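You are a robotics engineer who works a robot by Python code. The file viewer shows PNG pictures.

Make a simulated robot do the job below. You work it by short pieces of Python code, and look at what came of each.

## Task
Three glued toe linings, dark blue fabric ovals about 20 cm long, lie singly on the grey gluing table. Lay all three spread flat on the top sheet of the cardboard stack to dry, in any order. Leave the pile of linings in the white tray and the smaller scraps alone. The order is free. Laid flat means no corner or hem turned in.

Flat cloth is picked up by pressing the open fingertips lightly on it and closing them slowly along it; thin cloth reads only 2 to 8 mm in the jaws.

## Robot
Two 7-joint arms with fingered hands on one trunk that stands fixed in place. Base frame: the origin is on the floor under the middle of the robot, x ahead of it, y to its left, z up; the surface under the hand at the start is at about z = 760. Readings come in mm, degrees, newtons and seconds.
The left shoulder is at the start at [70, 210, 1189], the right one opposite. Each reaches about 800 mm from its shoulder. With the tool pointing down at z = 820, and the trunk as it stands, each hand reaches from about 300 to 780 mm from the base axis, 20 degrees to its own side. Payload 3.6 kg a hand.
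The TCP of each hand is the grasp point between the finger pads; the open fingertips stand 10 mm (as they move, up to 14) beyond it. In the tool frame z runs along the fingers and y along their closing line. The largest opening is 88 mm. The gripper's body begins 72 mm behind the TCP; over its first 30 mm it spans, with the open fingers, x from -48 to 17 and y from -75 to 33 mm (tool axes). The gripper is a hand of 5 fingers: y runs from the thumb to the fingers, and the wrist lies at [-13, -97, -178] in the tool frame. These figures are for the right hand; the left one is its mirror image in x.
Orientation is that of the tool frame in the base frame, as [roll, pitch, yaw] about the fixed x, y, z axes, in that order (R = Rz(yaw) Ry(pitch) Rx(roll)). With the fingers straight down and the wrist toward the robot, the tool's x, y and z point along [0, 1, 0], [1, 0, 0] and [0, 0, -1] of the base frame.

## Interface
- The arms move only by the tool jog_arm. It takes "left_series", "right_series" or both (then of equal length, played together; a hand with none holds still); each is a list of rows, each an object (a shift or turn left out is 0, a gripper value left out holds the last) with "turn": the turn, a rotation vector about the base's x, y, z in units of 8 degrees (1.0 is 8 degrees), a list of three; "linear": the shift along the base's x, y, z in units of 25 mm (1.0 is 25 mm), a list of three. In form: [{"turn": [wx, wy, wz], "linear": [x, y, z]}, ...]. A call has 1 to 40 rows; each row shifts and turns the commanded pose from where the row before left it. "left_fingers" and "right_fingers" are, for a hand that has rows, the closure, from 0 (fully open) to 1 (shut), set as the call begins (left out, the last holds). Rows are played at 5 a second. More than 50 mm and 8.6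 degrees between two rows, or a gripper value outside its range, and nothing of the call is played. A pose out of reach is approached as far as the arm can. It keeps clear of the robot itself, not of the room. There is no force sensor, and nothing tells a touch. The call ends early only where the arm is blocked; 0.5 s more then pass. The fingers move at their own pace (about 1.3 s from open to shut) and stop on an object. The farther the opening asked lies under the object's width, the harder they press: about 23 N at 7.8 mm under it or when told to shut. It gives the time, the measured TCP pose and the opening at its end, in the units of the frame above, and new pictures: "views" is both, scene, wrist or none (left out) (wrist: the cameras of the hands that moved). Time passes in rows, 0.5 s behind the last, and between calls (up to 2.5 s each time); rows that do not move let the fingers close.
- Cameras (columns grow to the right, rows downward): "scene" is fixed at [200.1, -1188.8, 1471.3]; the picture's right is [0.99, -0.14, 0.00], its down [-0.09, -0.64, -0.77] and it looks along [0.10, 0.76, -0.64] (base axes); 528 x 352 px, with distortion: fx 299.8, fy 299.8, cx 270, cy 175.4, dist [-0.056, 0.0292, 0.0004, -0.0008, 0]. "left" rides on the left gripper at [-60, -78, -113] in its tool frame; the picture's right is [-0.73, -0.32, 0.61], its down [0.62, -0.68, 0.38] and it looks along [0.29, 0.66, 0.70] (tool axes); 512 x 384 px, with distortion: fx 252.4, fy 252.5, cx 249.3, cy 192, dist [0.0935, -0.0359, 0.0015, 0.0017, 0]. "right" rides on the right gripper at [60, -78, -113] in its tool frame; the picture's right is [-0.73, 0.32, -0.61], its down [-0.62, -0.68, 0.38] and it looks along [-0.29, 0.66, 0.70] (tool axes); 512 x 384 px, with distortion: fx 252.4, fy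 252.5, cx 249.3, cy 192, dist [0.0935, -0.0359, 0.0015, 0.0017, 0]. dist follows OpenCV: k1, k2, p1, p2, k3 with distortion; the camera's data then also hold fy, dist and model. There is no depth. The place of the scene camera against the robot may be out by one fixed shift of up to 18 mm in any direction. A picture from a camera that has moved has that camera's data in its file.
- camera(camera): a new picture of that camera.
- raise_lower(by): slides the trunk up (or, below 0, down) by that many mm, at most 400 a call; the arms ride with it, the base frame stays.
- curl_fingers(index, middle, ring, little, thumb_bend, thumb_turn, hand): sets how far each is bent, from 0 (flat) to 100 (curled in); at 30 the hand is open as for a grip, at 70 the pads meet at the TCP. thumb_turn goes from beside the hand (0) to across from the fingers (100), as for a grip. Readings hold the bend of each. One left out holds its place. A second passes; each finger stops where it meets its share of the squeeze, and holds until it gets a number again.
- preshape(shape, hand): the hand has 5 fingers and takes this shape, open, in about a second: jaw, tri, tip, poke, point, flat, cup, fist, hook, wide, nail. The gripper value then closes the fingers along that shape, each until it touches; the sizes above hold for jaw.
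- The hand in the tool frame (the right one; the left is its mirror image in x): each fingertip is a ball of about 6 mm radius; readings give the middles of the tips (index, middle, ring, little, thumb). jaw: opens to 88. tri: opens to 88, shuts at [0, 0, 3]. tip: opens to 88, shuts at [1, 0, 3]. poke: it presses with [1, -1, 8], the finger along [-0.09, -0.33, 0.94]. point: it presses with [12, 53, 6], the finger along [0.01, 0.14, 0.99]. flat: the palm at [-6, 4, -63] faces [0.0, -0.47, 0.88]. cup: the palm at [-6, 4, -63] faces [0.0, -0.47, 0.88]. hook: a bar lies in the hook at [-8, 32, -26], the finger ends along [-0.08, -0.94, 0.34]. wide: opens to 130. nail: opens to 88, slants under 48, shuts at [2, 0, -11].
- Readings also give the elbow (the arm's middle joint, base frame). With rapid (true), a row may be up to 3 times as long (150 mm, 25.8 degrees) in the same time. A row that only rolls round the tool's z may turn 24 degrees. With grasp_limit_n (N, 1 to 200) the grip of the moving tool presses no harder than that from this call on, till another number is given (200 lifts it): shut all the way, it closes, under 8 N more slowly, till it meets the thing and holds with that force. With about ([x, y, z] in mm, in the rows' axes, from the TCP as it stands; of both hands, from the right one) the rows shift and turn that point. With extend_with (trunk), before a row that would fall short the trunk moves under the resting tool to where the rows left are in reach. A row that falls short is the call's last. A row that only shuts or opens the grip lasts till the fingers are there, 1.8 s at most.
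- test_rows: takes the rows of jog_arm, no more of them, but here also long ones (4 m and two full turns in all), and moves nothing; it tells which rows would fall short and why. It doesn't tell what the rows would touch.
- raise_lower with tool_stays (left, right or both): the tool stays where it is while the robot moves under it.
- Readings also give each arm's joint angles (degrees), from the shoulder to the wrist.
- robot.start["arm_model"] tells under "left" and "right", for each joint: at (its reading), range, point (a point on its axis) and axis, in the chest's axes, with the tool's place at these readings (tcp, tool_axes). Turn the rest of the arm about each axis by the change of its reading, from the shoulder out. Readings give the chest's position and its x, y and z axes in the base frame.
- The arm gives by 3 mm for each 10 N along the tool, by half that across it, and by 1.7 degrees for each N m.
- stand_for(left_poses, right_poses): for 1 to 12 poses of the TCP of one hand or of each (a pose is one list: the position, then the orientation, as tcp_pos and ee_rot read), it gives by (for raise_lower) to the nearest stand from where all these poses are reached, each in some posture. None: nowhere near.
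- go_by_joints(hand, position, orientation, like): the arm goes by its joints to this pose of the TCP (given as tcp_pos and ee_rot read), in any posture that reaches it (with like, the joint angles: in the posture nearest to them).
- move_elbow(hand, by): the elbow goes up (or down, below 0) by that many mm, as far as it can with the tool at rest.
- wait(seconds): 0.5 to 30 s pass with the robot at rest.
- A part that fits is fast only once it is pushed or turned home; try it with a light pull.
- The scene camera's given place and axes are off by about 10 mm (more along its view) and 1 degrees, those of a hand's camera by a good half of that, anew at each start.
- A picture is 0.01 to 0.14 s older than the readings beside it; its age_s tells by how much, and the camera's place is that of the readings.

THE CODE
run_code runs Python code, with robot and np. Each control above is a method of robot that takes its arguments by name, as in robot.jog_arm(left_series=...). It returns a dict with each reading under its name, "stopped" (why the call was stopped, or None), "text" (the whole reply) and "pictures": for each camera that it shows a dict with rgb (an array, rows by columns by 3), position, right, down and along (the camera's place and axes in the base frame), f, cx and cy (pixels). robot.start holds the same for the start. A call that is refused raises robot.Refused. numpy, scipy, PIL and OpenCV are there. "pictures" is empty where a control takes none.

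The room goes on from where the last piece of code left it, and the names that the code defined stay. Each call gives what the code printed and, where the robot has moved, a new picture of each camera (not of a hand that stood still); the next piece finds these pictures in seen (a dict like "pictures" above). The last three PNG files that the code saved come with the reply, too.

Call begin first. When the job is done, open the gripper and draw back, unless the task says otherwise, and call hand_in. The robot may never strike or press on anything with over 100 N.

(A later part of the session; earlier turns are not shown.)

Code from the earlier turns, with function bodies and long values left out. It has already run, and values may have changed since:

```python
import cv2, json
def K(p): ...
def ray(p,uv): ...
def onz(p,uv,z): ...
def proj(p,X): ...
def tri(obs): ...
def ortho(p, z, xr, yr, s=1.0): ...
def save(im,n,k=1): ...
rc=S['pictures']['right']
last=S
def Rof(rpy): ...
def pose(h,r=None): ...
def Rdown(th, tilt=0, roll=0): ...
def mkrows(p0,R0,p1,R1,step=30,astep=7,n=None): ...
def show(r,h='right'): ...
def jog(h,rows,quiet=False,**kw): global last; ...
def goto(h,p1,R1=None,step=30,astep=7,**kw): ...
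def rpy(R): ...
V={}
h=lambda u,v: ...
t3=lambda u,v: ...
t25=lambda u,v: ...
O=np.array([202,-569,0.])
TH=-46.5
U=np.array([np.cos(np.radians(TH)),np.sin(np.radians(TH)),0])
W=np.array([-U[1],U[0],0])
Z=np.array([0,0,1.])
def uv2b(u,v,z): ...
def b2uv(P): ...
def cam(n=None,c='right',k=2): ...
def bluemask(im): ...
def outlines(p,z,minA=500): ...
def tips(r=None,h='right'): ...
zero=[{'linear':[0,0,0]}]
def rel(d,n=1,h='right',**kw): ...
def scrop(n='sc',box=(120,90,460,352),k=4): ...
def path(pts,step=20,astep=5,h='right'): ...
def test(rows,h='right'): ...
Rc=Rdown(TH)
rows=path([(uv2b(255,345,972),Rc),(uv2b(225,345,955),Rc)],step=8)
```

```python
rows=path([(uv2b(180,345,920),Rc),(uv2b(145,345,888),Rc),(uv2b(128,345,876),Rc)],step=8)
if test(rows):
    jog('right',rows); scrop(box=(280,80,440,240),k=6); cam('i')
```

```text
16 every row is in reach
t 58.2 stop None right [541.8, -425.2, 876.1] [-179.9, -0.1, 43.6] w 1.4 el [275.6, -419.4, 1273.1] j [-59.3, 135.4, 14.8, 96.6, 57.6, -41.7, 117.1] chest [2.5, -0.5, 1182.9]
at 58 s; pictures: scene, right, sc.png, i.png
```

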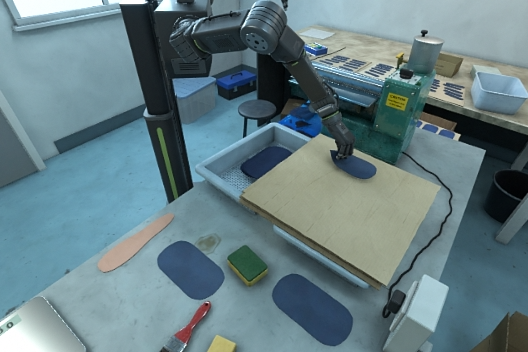

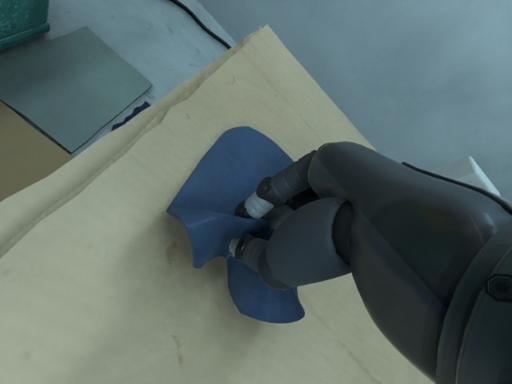

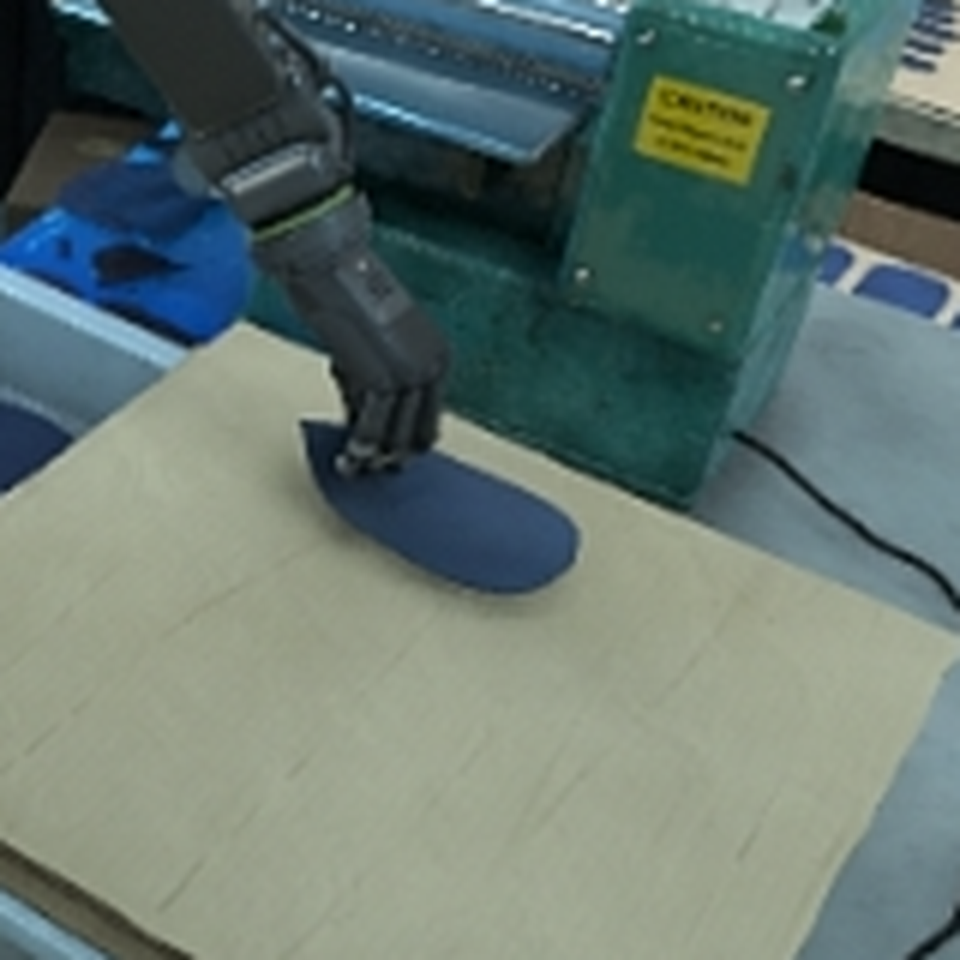

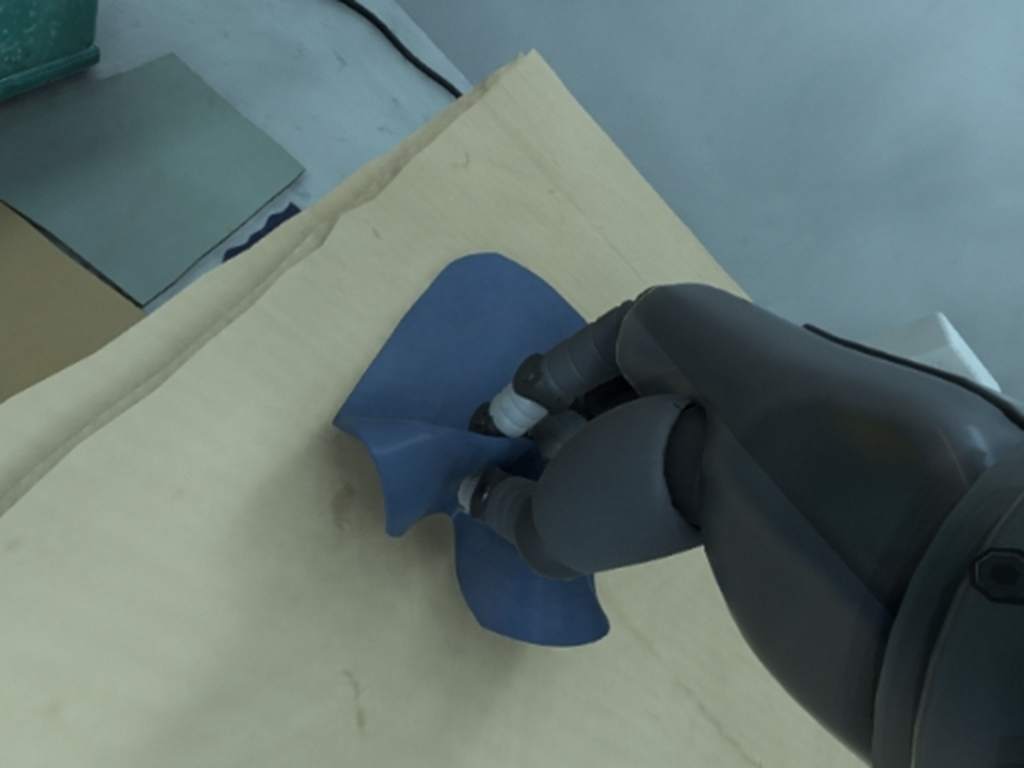

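```python
i_=V['i']
print(tri([(V['a'],h(157,88)),(i_,h(463,160))]))
print(tri([(V['a'],h(272,29)),(i_,h(534,49))]))
print(tri([(V['a'],h(54,117)),(i_,h(376,234))]))
def ouv(p,z,ur,vr,s=1.0):
    q=dict(p);M=np.stack([U,W,Z]);q['position']=M@(p['position']-O)
    for k in('right','down','along'):q[k]=M@p[k]
    return ortho(q,z,ur,vr,s)
def enh(im): 
    f=im.astype(float);return np.clip((f-cv2.GaussianBlur(f,(0,0),12))*5+128,0,255).astype('u1')
save(np.hstack([ouv(v,846,(-20,470),(180,470),2) for v in (rc,V['a'],i_)]),'o.png')
```

```text
(array([ 693.4, -487.6,  850.6]), [np.float64(0.07821329978816897), np.float64(0.1370202527201986)])
(array([ 809.7, -589.7,  850. ]), [np.float64(0.24314451094829784), np.float64(0.3638146471984706)])
(array([ 642.7, -427.7,  850.6]), [np.float64(0.11142246672900853), np.float64(0.16548970063013552)])
at 58 s; pictures: o.png
```

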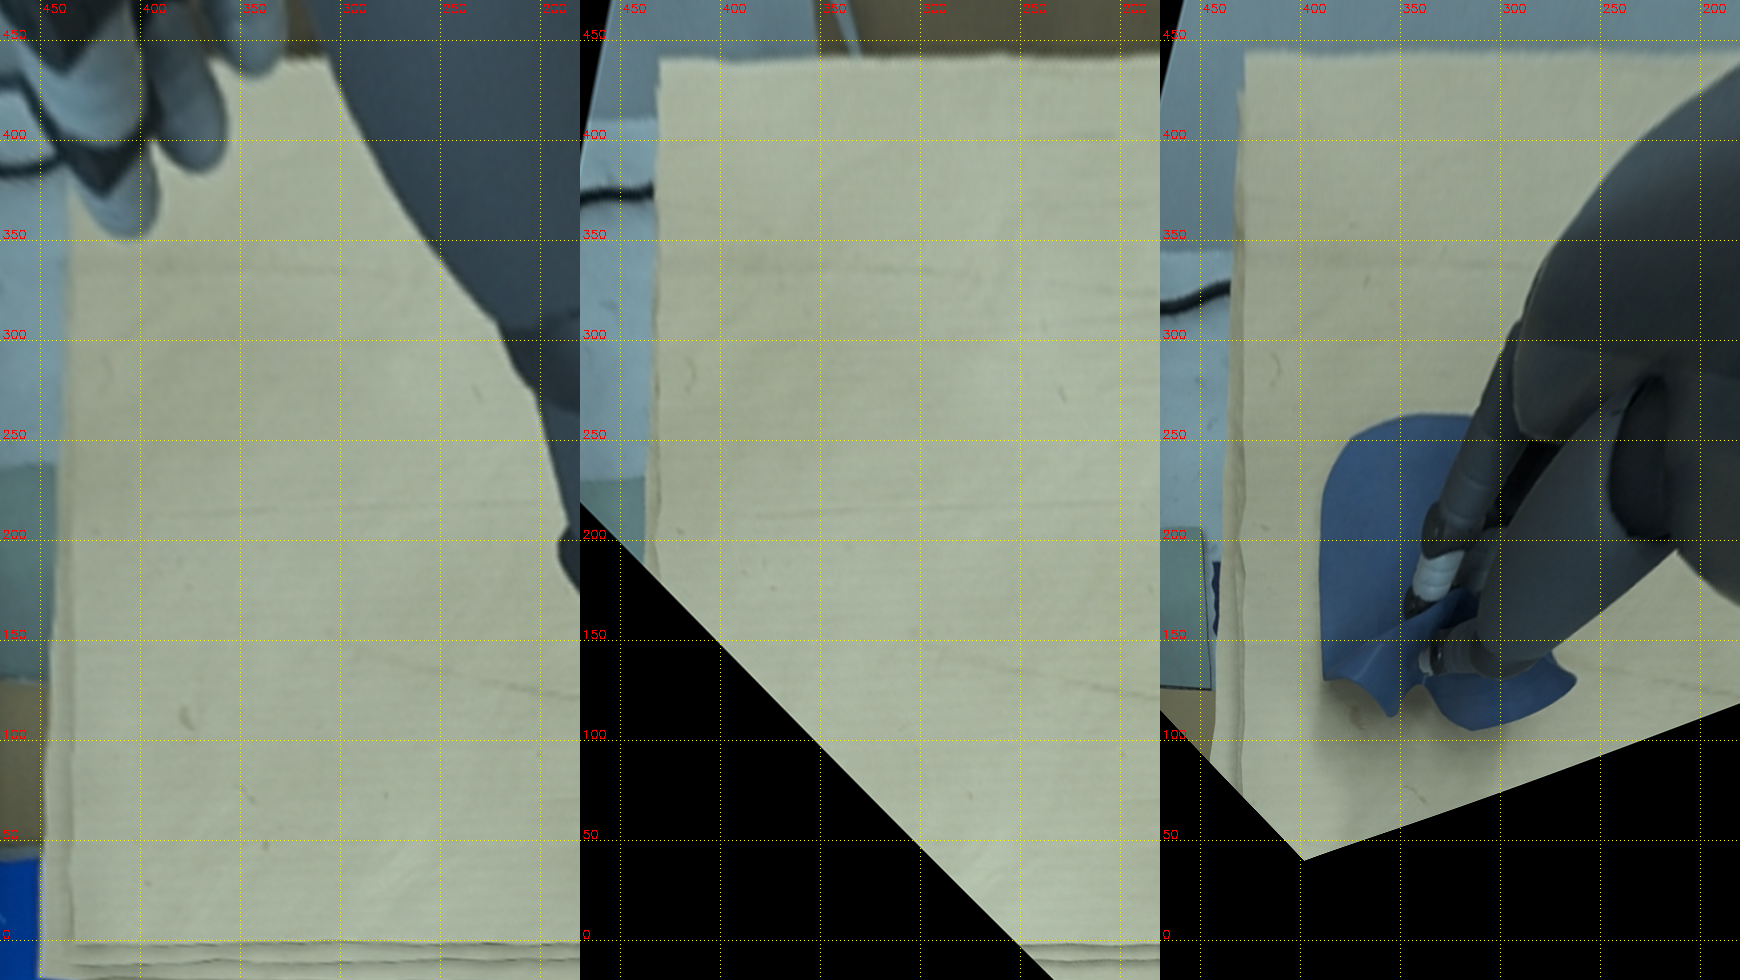

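```python
goto('right',uv2b(125,346,869),Rc,step=4)
z0=last['right_tcp_pos'][2]
for i in range(1,3):
    r=rel([0,0,-1.5],quiet=True)
    print(z0-1.5*i,r['right_tcp_pos'],r['right_ee_rot'],r['right_width'],r['right_fingertips'])
cam('j0')
for f in (0.85,0.7,0.55,0.4):
    r=jog('right',zero*2,f=f,quiet=True)
    print(f,r['right_width'],r['right_fingertips'],r['right_tcp_pos'],r['right_ee_rot'])
cam('j1')
```

```text
t 59.2 stop None right [540.4, -420.5, 870.4] [-179.8, -0.2, 43.6] w 1.4 el [277.8, -418.8, 1266.5] j [-60.5, 135.5, 15.3, 96.8, 56.3, -42.0, 118.6] chest [2.4, -0.5, 1182.9]
868.9 [539.2, -420.3, 867.0] [-179.8, -0.3, 43.6] 1.4 [[8.0, 5.9, 2.1], [-8.5, 4.4, 2.9], [-22.2, -0.2, -0.3], [-35.7, 2.0, -10.8], [0.7, -2.3, 0.1]]
867.4 [538.7, -421.0, 865.9] [-179.8, -0.1, 43.7] 1.4 [[8.0, 5.9, 2.1], [-8.5, 4.4, 2.9], [-22.2, -0.2, -0.3], [-35.7, 2.0, -10.8], [0.7, -2.3, 0.1]]
0.85 14.6 [[4.7, 12.6, 3.0], [-8.5, 14.0, 2.1], [-23.7, 13.2, 0.5], [-34.9, 13.7, -9.1], [-1.0, -14.5, 2.5]] [538.6, -420.9, 865.7] [-179.8, -0.1, 43.7]
0.7 22.0 [[5.1, 11.6, 1.3], [-8.5, 16.9, 1.8], [-24.1, 14.8, 0.6], [-35.4, 15.8, -10.1], [0.1, -5.6, -1.1]] [539.0, -421.0, 865.1] [-179.8, 0.0, 43.7]
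0.55 39.6 [[4.6, 27.0, 3.5], [-9.4, 26.3, 3.0], [-23.0, 26.5, -0.4], [-35.9, 27.3, -9.3], [0.0, -26.2, 3.2]] [539.0, -420.8, 865.5] [-179.8, 0.0, 43.7]
0.4 43.1 [[5.0, 30.7, 2.6], [-9.2, 32.2, 2.4], [-22.7, 27.2, 0.8], [-35.0, 29.6, -10.0], [-0.4, -23.0, 1.0]] [539.2, -421.1, 865.4] [-179.9, 0.0, 43.7]
at 65 s; pictures: scene, right, j0.png, j1.png
```

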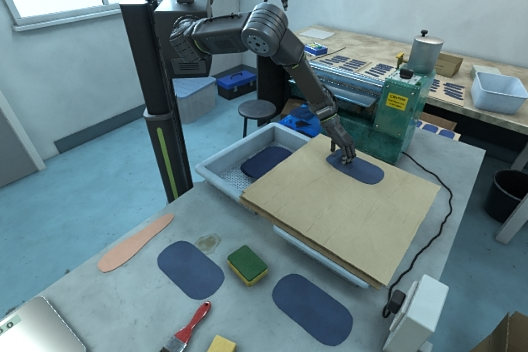

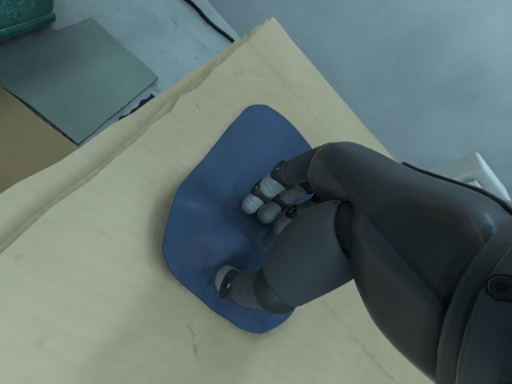

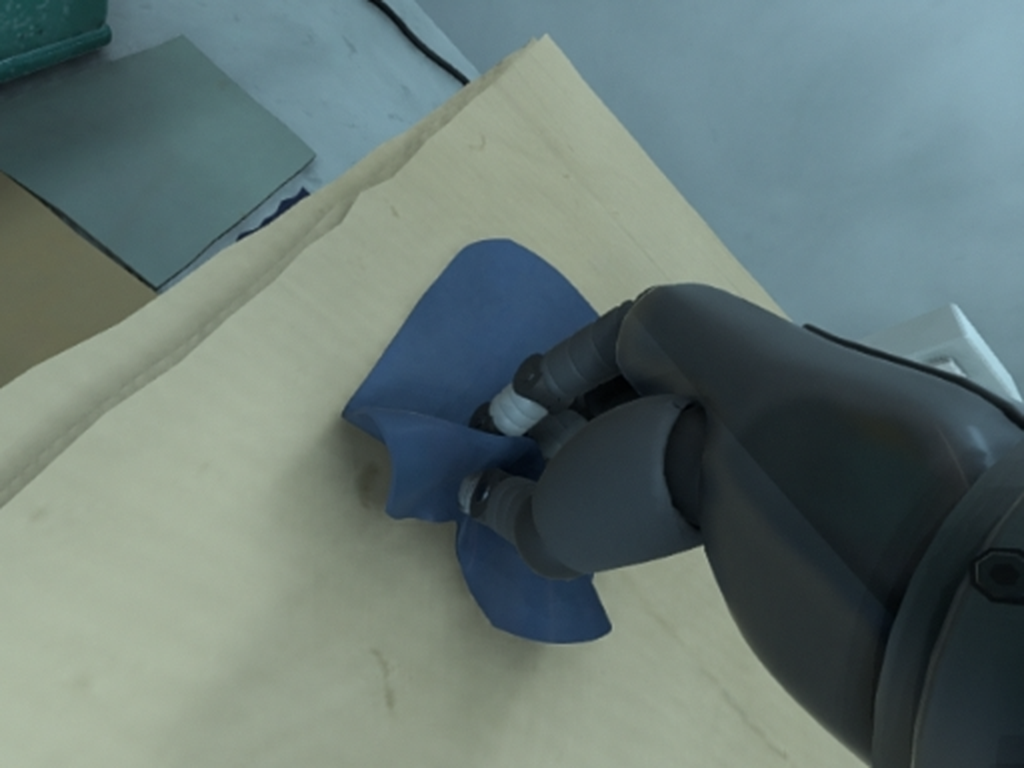

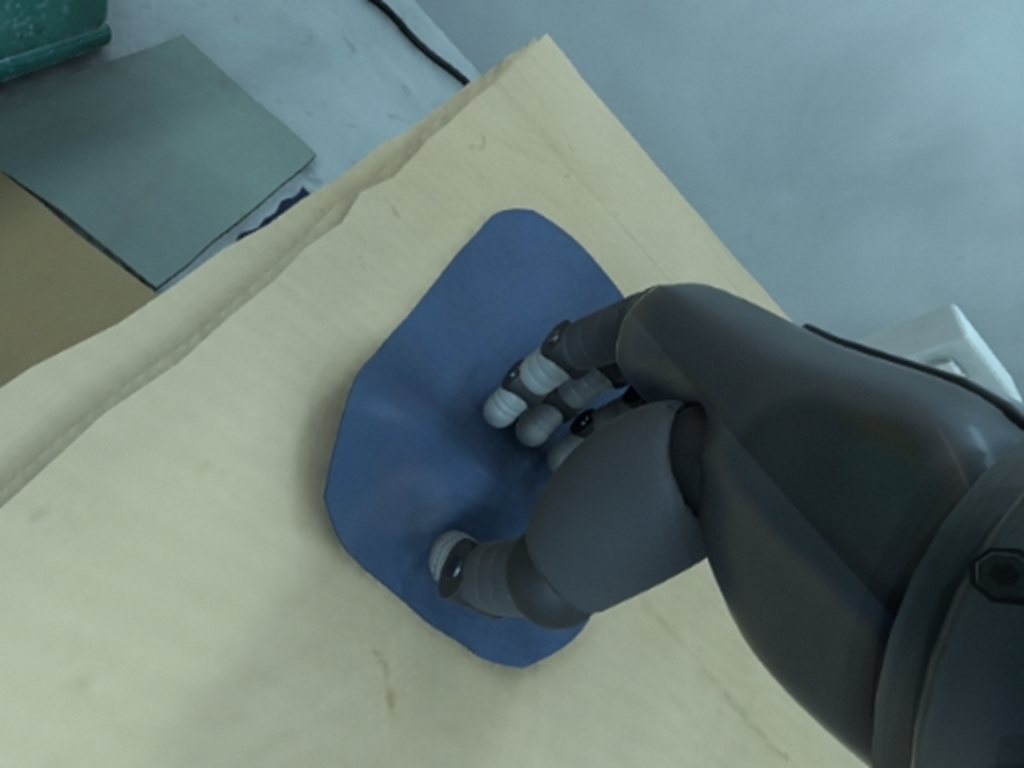

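```python
r=jog('right',zero*3,f=0.25,quiet=True);print(r['right_width'],r['right_fingertips'],r['right_tcp_pos'])
cam('j2')
rel([0,0,25],4); cam('j3')
goto('right',uv2b(60,320,960),Rc,step=15); cam('j4')
outlines(V['j4'],851)
```

```text
66.3 [[4.8, 39.1, 2.8], [-8.9, 39.9, 3.3], [-23.4, 39.6, 1.3], [-36.2, 37.8, -11.1], [0.2, -40.2, 1.9]] [539.1, -421.0, 865.4]
t 68.0 stop None right [539.8, -421.1, 889.7] [-179.8, -0.2, 43.7] w 65.7 el [273.4, -419.8, 1284.0] j [-56.5, 135.7, 13.7, 98.4, 59.0, -42.3, 116.4] chest [2.9, 0.6, 1182.6]
t 69.9 stop None right [475.8, -391.9, 960.7] [179.8, 0.2, 43.2] w 65.7 el [211.9, -435.1, 1335.3] j [-35.0, 131.7, 6.5, 119.4, 59.7, -53.0, 117.6] chest [1.6, -0.2, 1183.9]
c(109,-991) ang 63.8 len 295 wid 34 area 5916 | u 181..295 v -499..-226
c(578,-473) ang -50.2 len 195 wid 106 area 18155 | u 92..287 v 284..395
at 70 s; pictures: scene, right, j2.png, j3.png, j4.png
```

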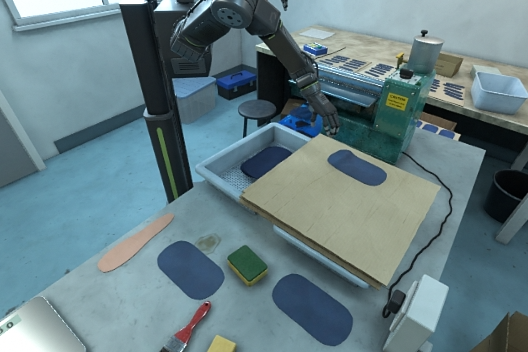

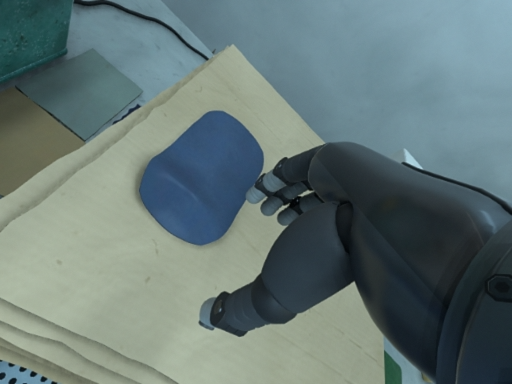

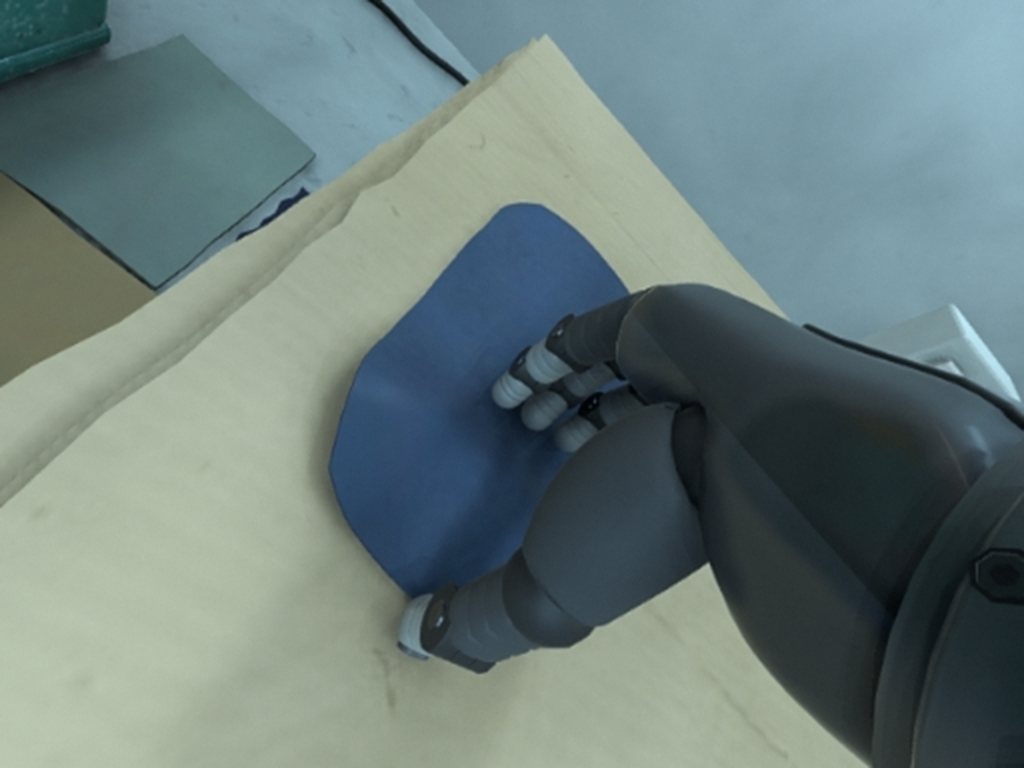

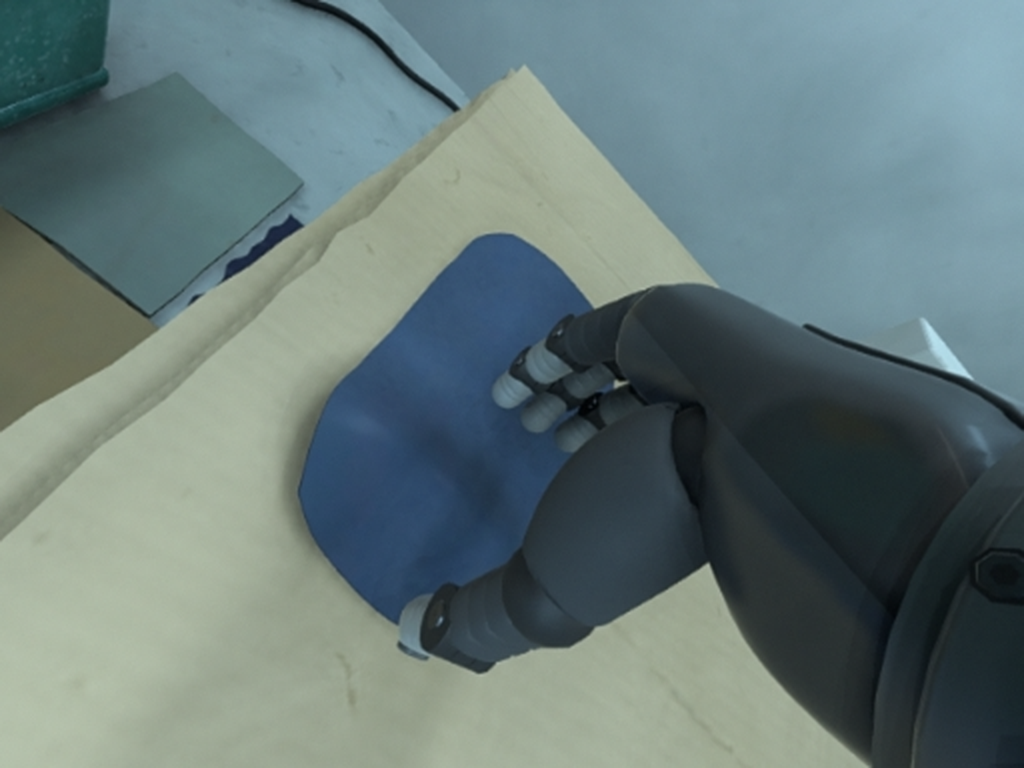

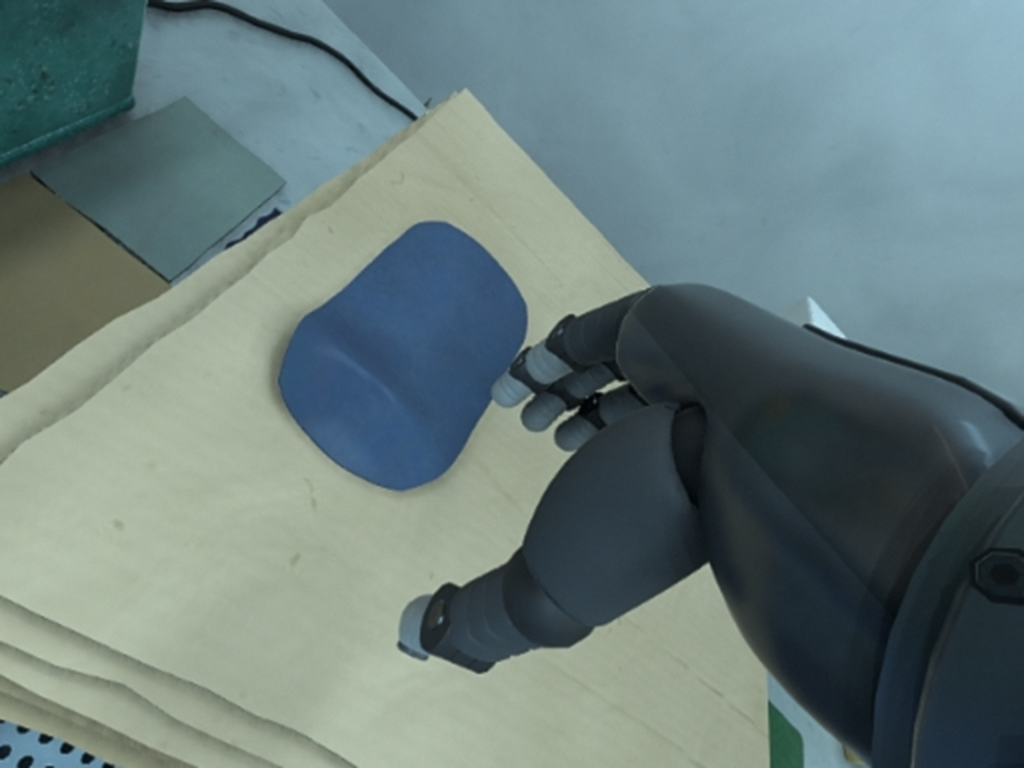

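```python
scrop('sc',box=(310,130,410,200),k=10)
save(np.hstack([ouv(v,851,(40,330),(240,450),3) for v in (V['j3'],V['j4'])]),'o.png')
print(tri([(V['j3'],h(338,383)),(V['j4'],h(303,317))]),tri([(V['j3'],h(299,494)),(V['j4'],h(279,385))]))
```

```text
(array([ 583.6, -395.4,  859.8]), [np.float64(0.5725771970450464), np.float64(0.3685335075920691)]) (array([ 553.3, -380.7,  850.5]), [np.float64(1.2143401105665463), np.float64(0.779038801763544)])
at 70 s; pictures: sc.png, o.png
```

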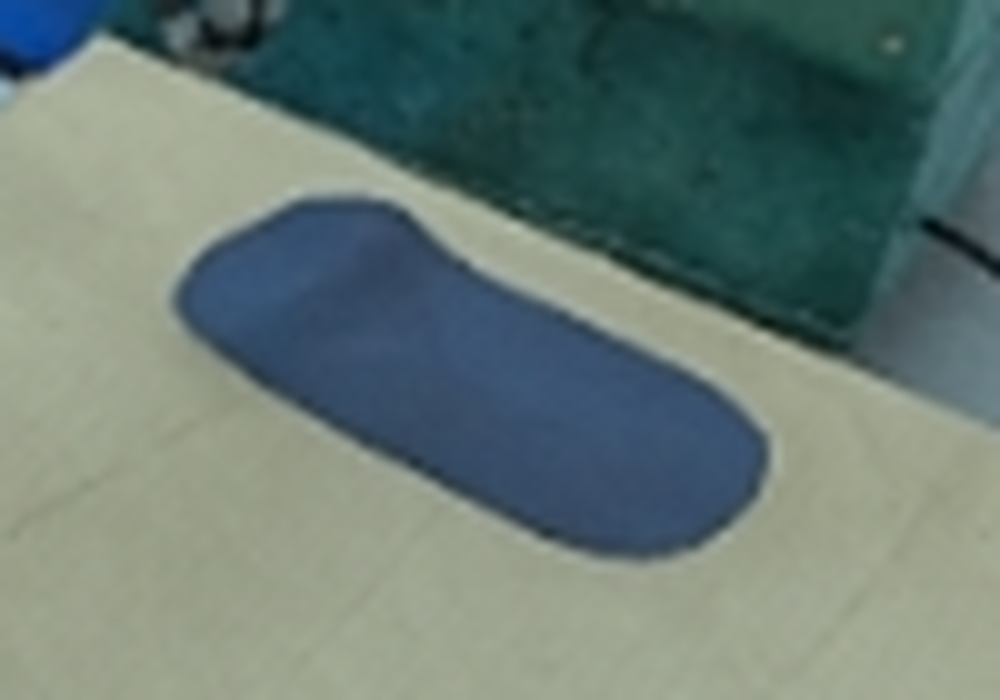

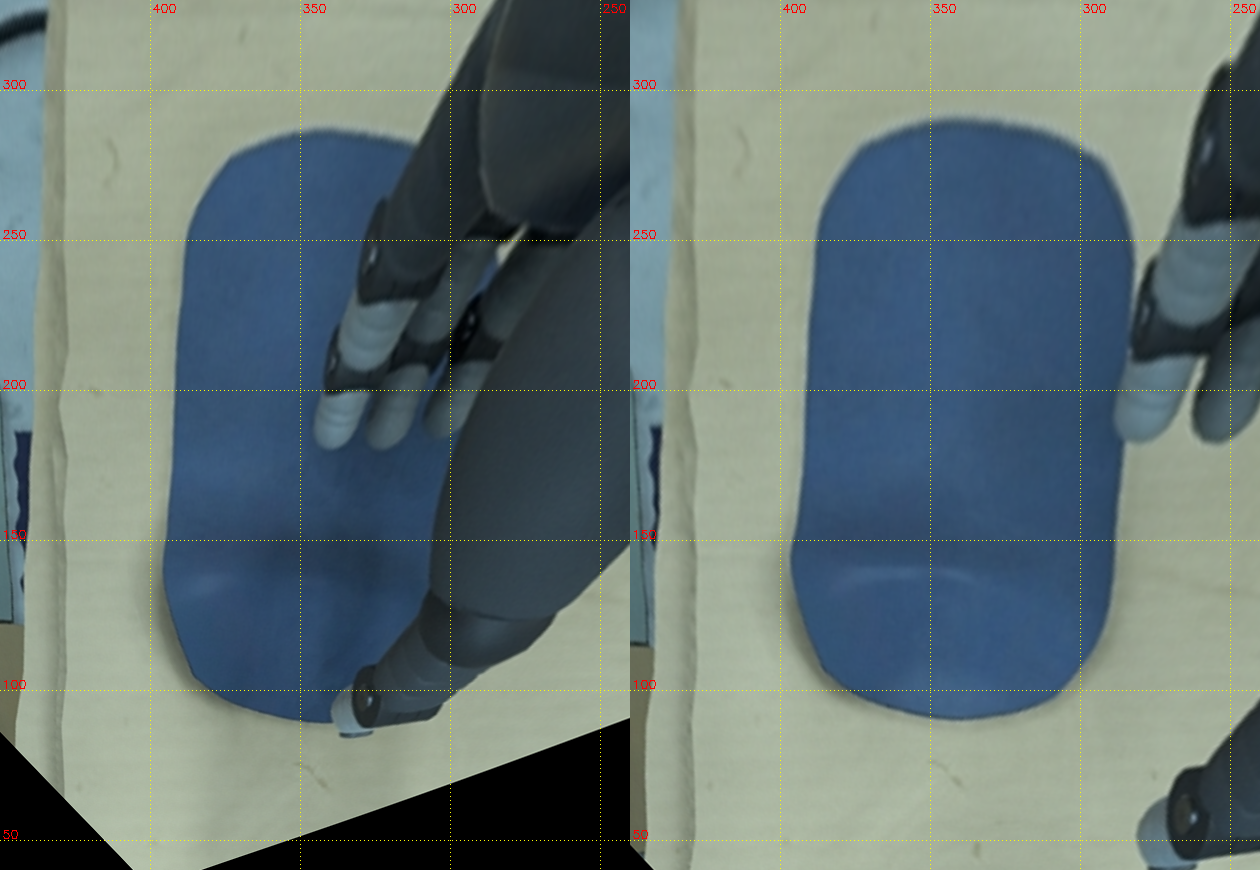

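```python
def touch(zs,zmin,st=1.5,lag=1.6):
    z0=last['right_tcp_pos'][2];i=0
    while z0-st*(i+1)>=zmin:
        i+=1;r=rel([0,0,-st],quiet=True)
        print(' cmd %.1f'%(z0-st*i),b2uv(r['right_tcp_pos']),r['right_ee_rot'],r['right_width'])
        if r['right_tcp_pos'][2]-(z0-st*i)>lag or r['stopped']: break
goto('right',uv2b(139,360,885),Rc,step=15,f=0.4)
goto('right',uv2b(139,360,870),Rc,step=5)
touch(870,860)
cam('k0')
```

```text
t 72.1 stop None right [557.7, -421.8, 883.6] [-179.8, -0.1, 43.5] w 52.4 el [285.0, -411.0, 1274.8] j [-60.2, 137.3, 16.2, 93.2, 61.8, -41.2, 113.8] chest [3.4, -0.2, 1183.8]
t 73.2 stop None right [558.4, -423.3, 871.1] [-179.9, -0.1, 43.5] w 52.4 el [289.6, -412.3, 1264.4] j [-62.8, 137.6, 16.9, 91.7, 60.5, -40.5, 115.1] chest [3.4, -0.3, 1183.8]
 cmd 869.6 [139.6 360.7 870.2] [-179.9, -0.1, 43.5] 52.4
 cmd 868.1 [140.6 358.7 867. ] [-179.9, -0.1, 43.5] 52.4
 cmd 866.6 [141.6 359.7 866.5] [-179.9, -0.1, 43.5] 52.4
 cmd 865.1 [141.  359.7 865.4] [-179.9, -0.1, 43.5] 52.4
 cmd 863.6 [140.5 359.8 864.4] [179.9, -0.1, 43.8] 53.1
 cmd 862.1 [140.4 359.9 864.2] [179.8, -0.1, 43.8] 53.1
at 77 s; pictures: scene, right, k0.png
```

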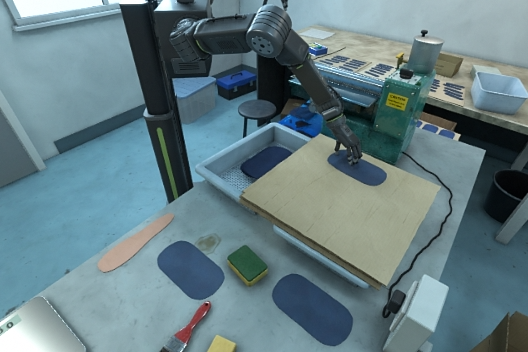

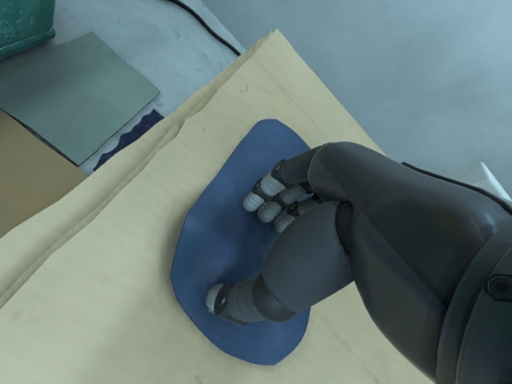

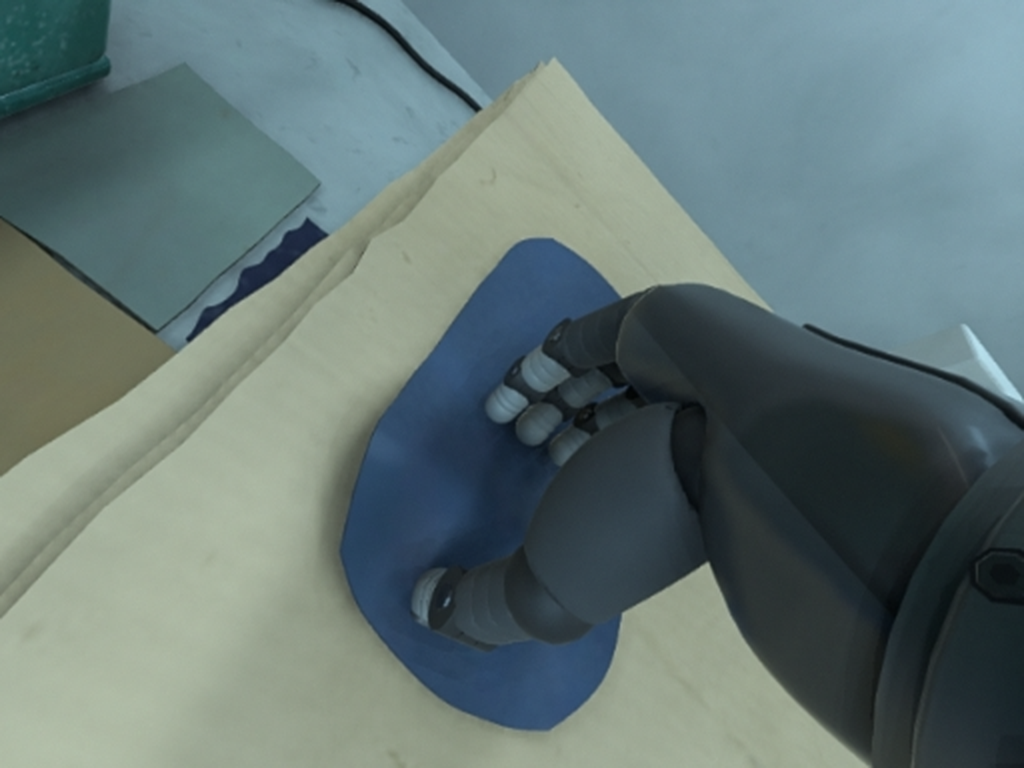

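```python
r=jog('right',zero*3,f=0.27,quiet=True);print(r['right_width'],r['right_fingertips'],r['right_tcp_pos'])
cam('k1')
rel([0,0,25],4)
goto('right',uv2b(60,320,960),Rc,step=15); cam('k2')
outlines(V['k2'],851)
scrop('sc',box=(310,130,410,200),k=10)
```

```text
57.8 [[4.6, 34.2, 3.2], [-9.1, 32.5, 2.7], [-23.7, 28.0, 0.6], [-36.0, 28.4, -9.1], [-0.5, -35.9, 3.7]] [560.1, -422.0, 866.0]
t 79.9 stop None right [559.7, -422.1, 887.4] [179.8, -0.1, 43.5] w 66.8 el [283.1, -408.5, 1279.0] j [-59.6, 137.9, 15.6, 93.3, 62.2, -41.1, 113.9] chest [2.4, 1.1, 1185.3]
t 81.9 stop None right [474.4, -393.1, 959.4] [-180.0, 0.0, 43.5] w 66.8 el [208.1, -440.6, 1336.2] j [-34.5, 130.9, 6.2, 119.6, 59.5, -52.9, 116.8] chest [1.9, 0.4, 1184.9]
c(581,-473) ang -49.8 len 196 wid 106 area 18232 | u 93..289 v 287..397
at 82 s; pictures: scene, right, k1.png, k2.png, sc.png
```

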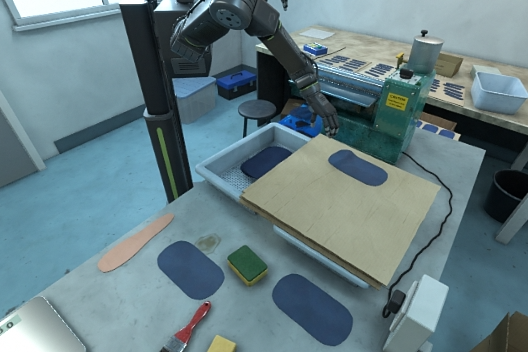

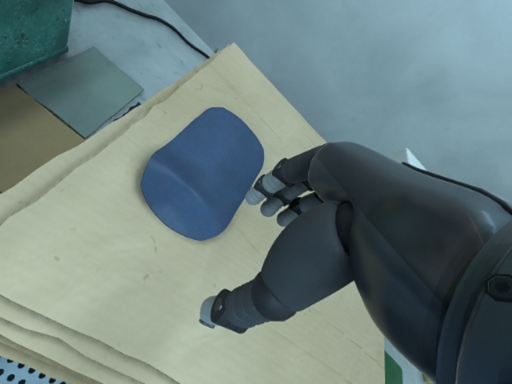

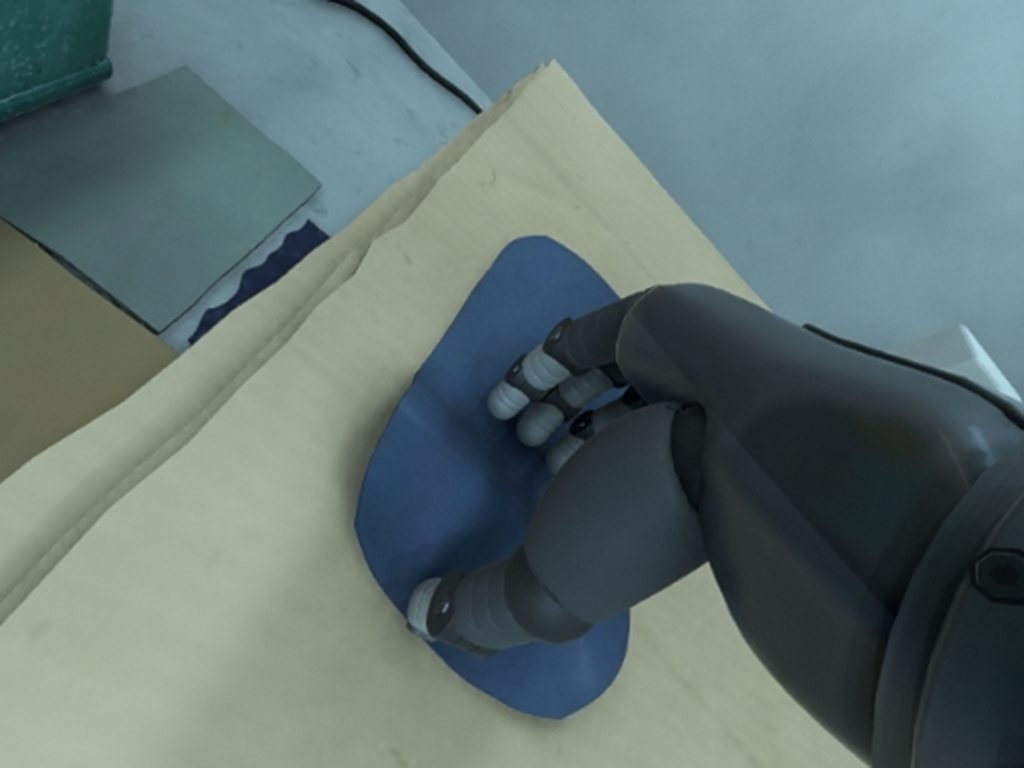

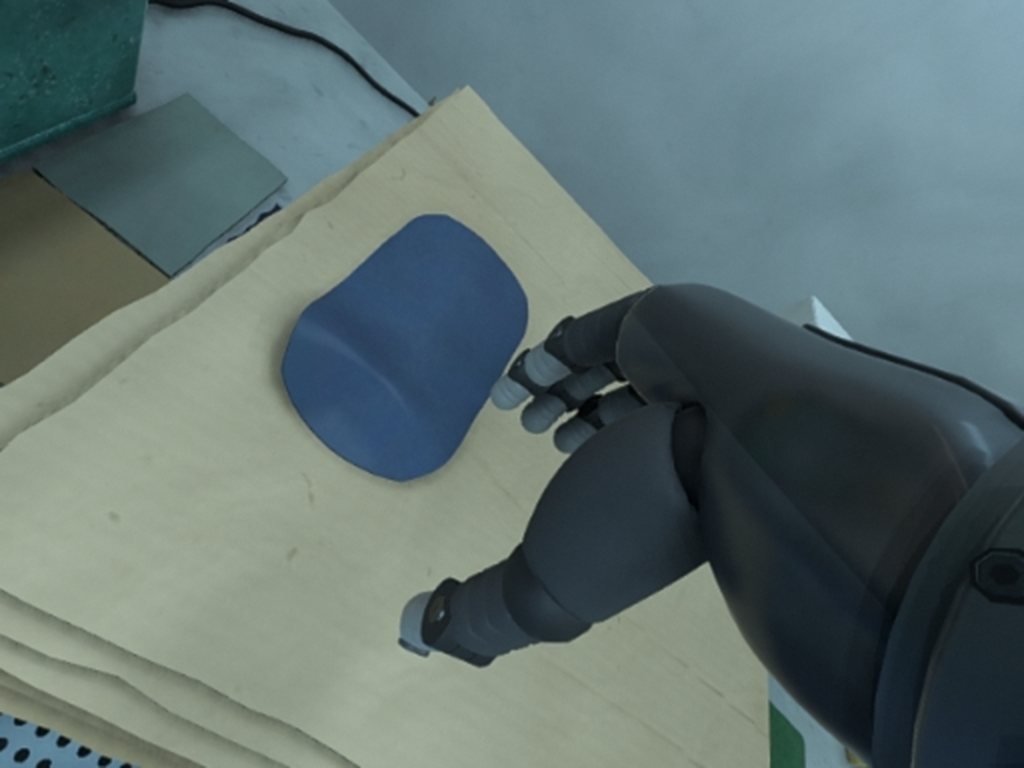

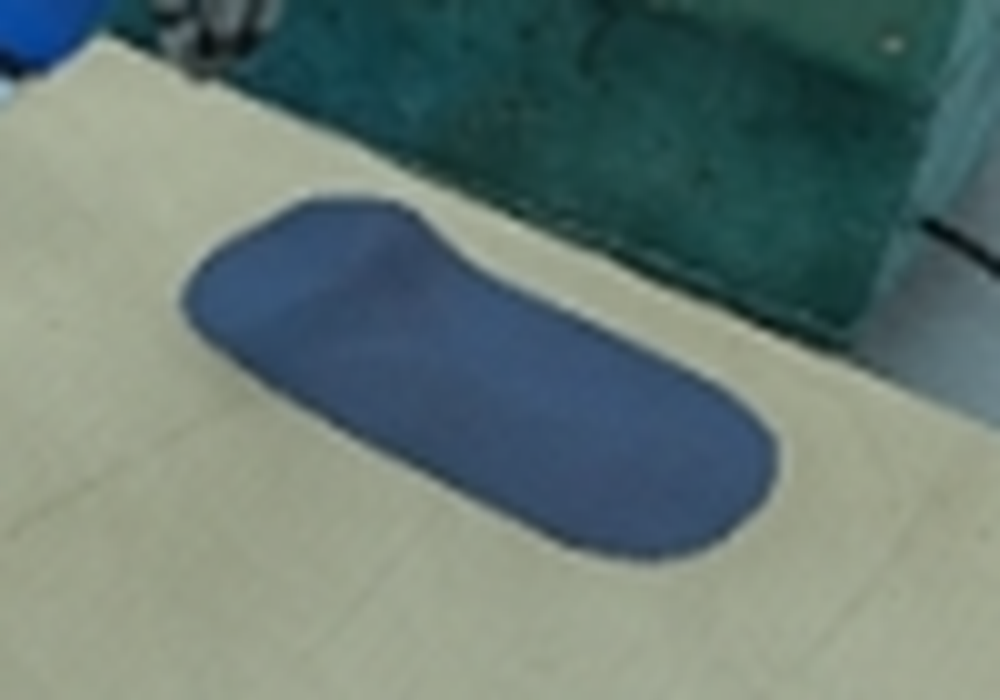

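```python
goto('right',uv2b(104,376,890),Rc,step=15,f=0.4)
goto('right',uv2b(104,376,868),Rc,step=4)
touch(870,860.5)
cam('k3')
robot.wait(seconds=2)
rel([0,0,25],4)
goto('right',uv2b(60,320,960),Rc,step=15); cam('k4')
outlines(V['k4'],851)
scrop('sc',box=(310,130,410,200),k=10)
```

```text
t 83.7 stop None right [548.5, -386.6, 888.4] [-179.8, 0.1, 43.5] w 53.8 el [286.3, -413.2, 1277.4] j [-59.9, 137.4, 20.1, 99.2, 59.5, -47.8, 117.9] chest [2.9, 1.0, 1185.9]
t 85.3 stop None right [544.0, -384.8, 869.9] [-179.9, 0.0, 43.5] w 53.8 el [292.8, -409.2, 1265.2] j [-63.3, 137.6, 20.7, 98.6, 56.4, -47.4, 121.1] chest [2.7, 1.0, 1185.9]
 cmd 868.4 [102.3 376.3 869.2] [-179.9, 0.0, 43.5] 53.8
 cmd 866.9 [102.8 376.  868.1] [-179.9, 0.0, 43.5] 53.8
 cmd 865.4 [102.5 376.9 866.6] [-180.0, 0.1, 43.5] 53.8
 cmd 863.9 [101.8 376.  864.6] [179.7, 0.1, 43.7] 54.1
 cmd 862.4 [102.3 375.9 864.2] [179.6, 0.1, 43.7] 53.6
t 92.0 stop None right [544.1, -384.2, 887.3] [-179.9, 0.1, 43.5] w 54.5 el [284.0, -411.5, 1275.7] j [-60.1, 137.0, 20.4, 100.0, 58.6, -48.5, 118.6] chest [2.9, 0.3, 1186.5]
t 93.9 stop None right [476.5, -393.0, 959.4] [179.6, -0.2, 43.5] w 54.5 el [204.8, -452.3, 1318.8] j [-35.7, 126.8, 9.7, 119.6, 58.2, -56.5, 114.6] chest [0.5, 0.2, 1184.0]
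c(126,-962) ang 65.9 len 247 wid 35 area 4611 | u 178..280 v -436..-209
c(580,-472) ang -49.6 len 195 wid 104 area 18050 | u 92..287 v 287..395
at 94 s; pictures: scene, right, k3.png, k4.png, sc.png
```

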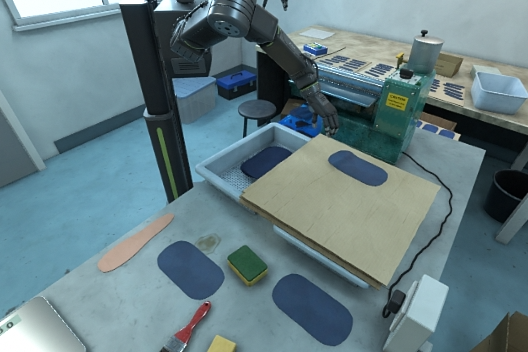

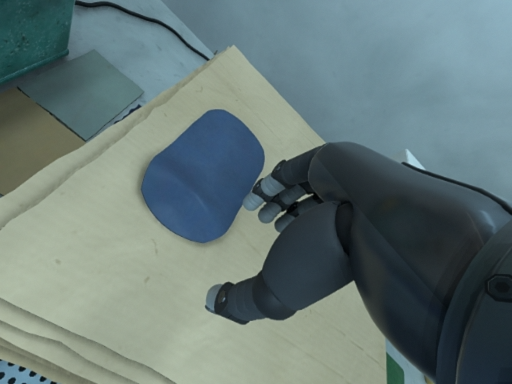

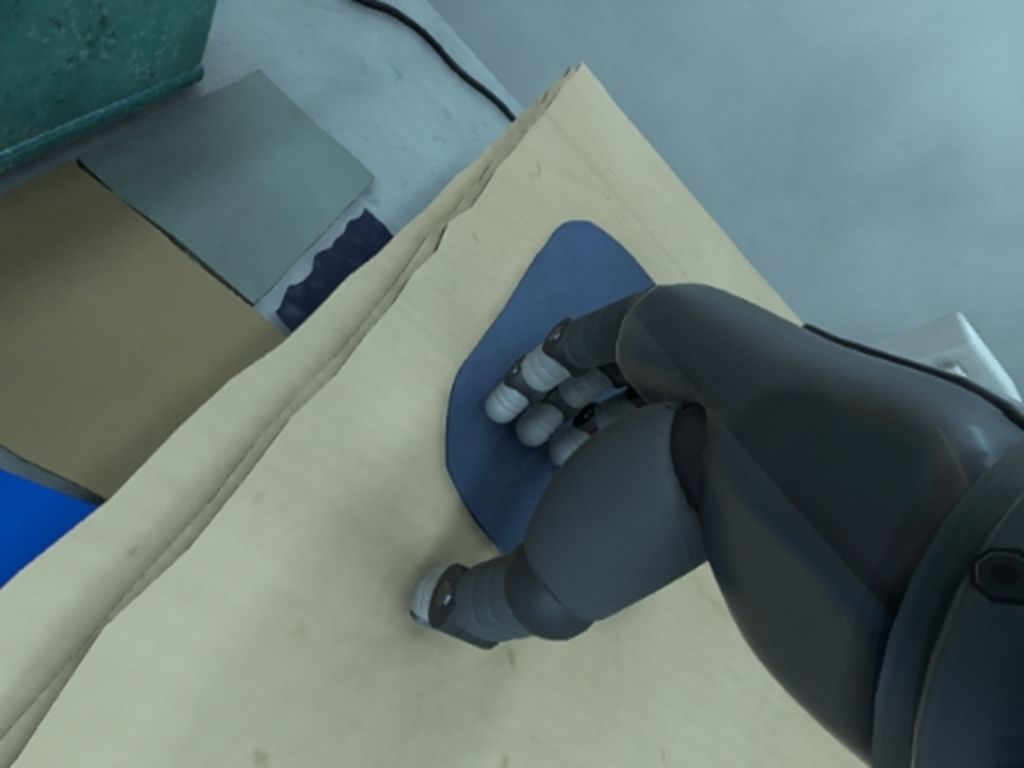

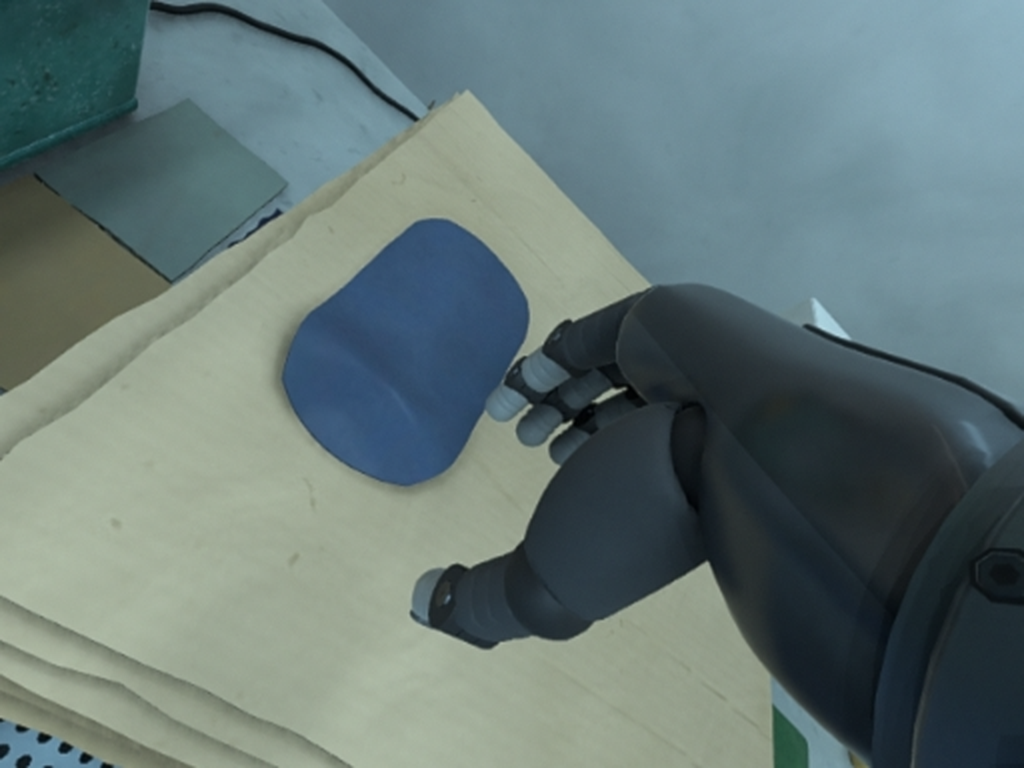

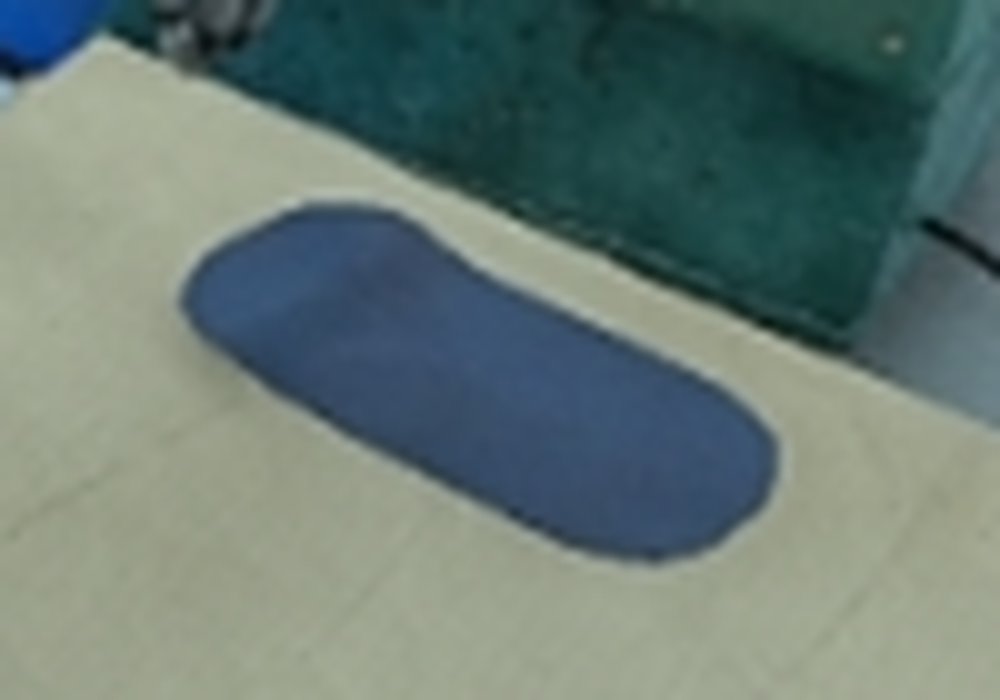

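```python
rows=path([([330,-560,970],Rc),([200,-670,940],Rdown(-55)),([50,-700,880],Rdown(-50))],step=25)
if test(rows):
    jog('right',rows,f=0.3); cam('l0'); outlines(V['l0'],756)
    print(test(path([(uv2b(-38,-211,770),Rdown(-48))])))
```

```text
23 every row is in reach
t 99.7 stop None right [50.9, -699.1, 880.6] [-179.3, 0.1, 39.8] w 64.3 el [-85.8, -456.3, 1284.5] j [53.7, 131.8, -118.6, 93.9, 26.0, 7.2, 88.7] chest [0.4, -2.0, 1184.8]
c(52,-728) ang -48.8 len 200 wid 109 area 17973 | u -89..111 v -274..-167
c(344,-867) ang -47.4 len 199 wid 106 area 18650 | u 214..412 v -156..-49
6 every row is in reach
True
at 100 s; pictures: scene, right, l0.png
```

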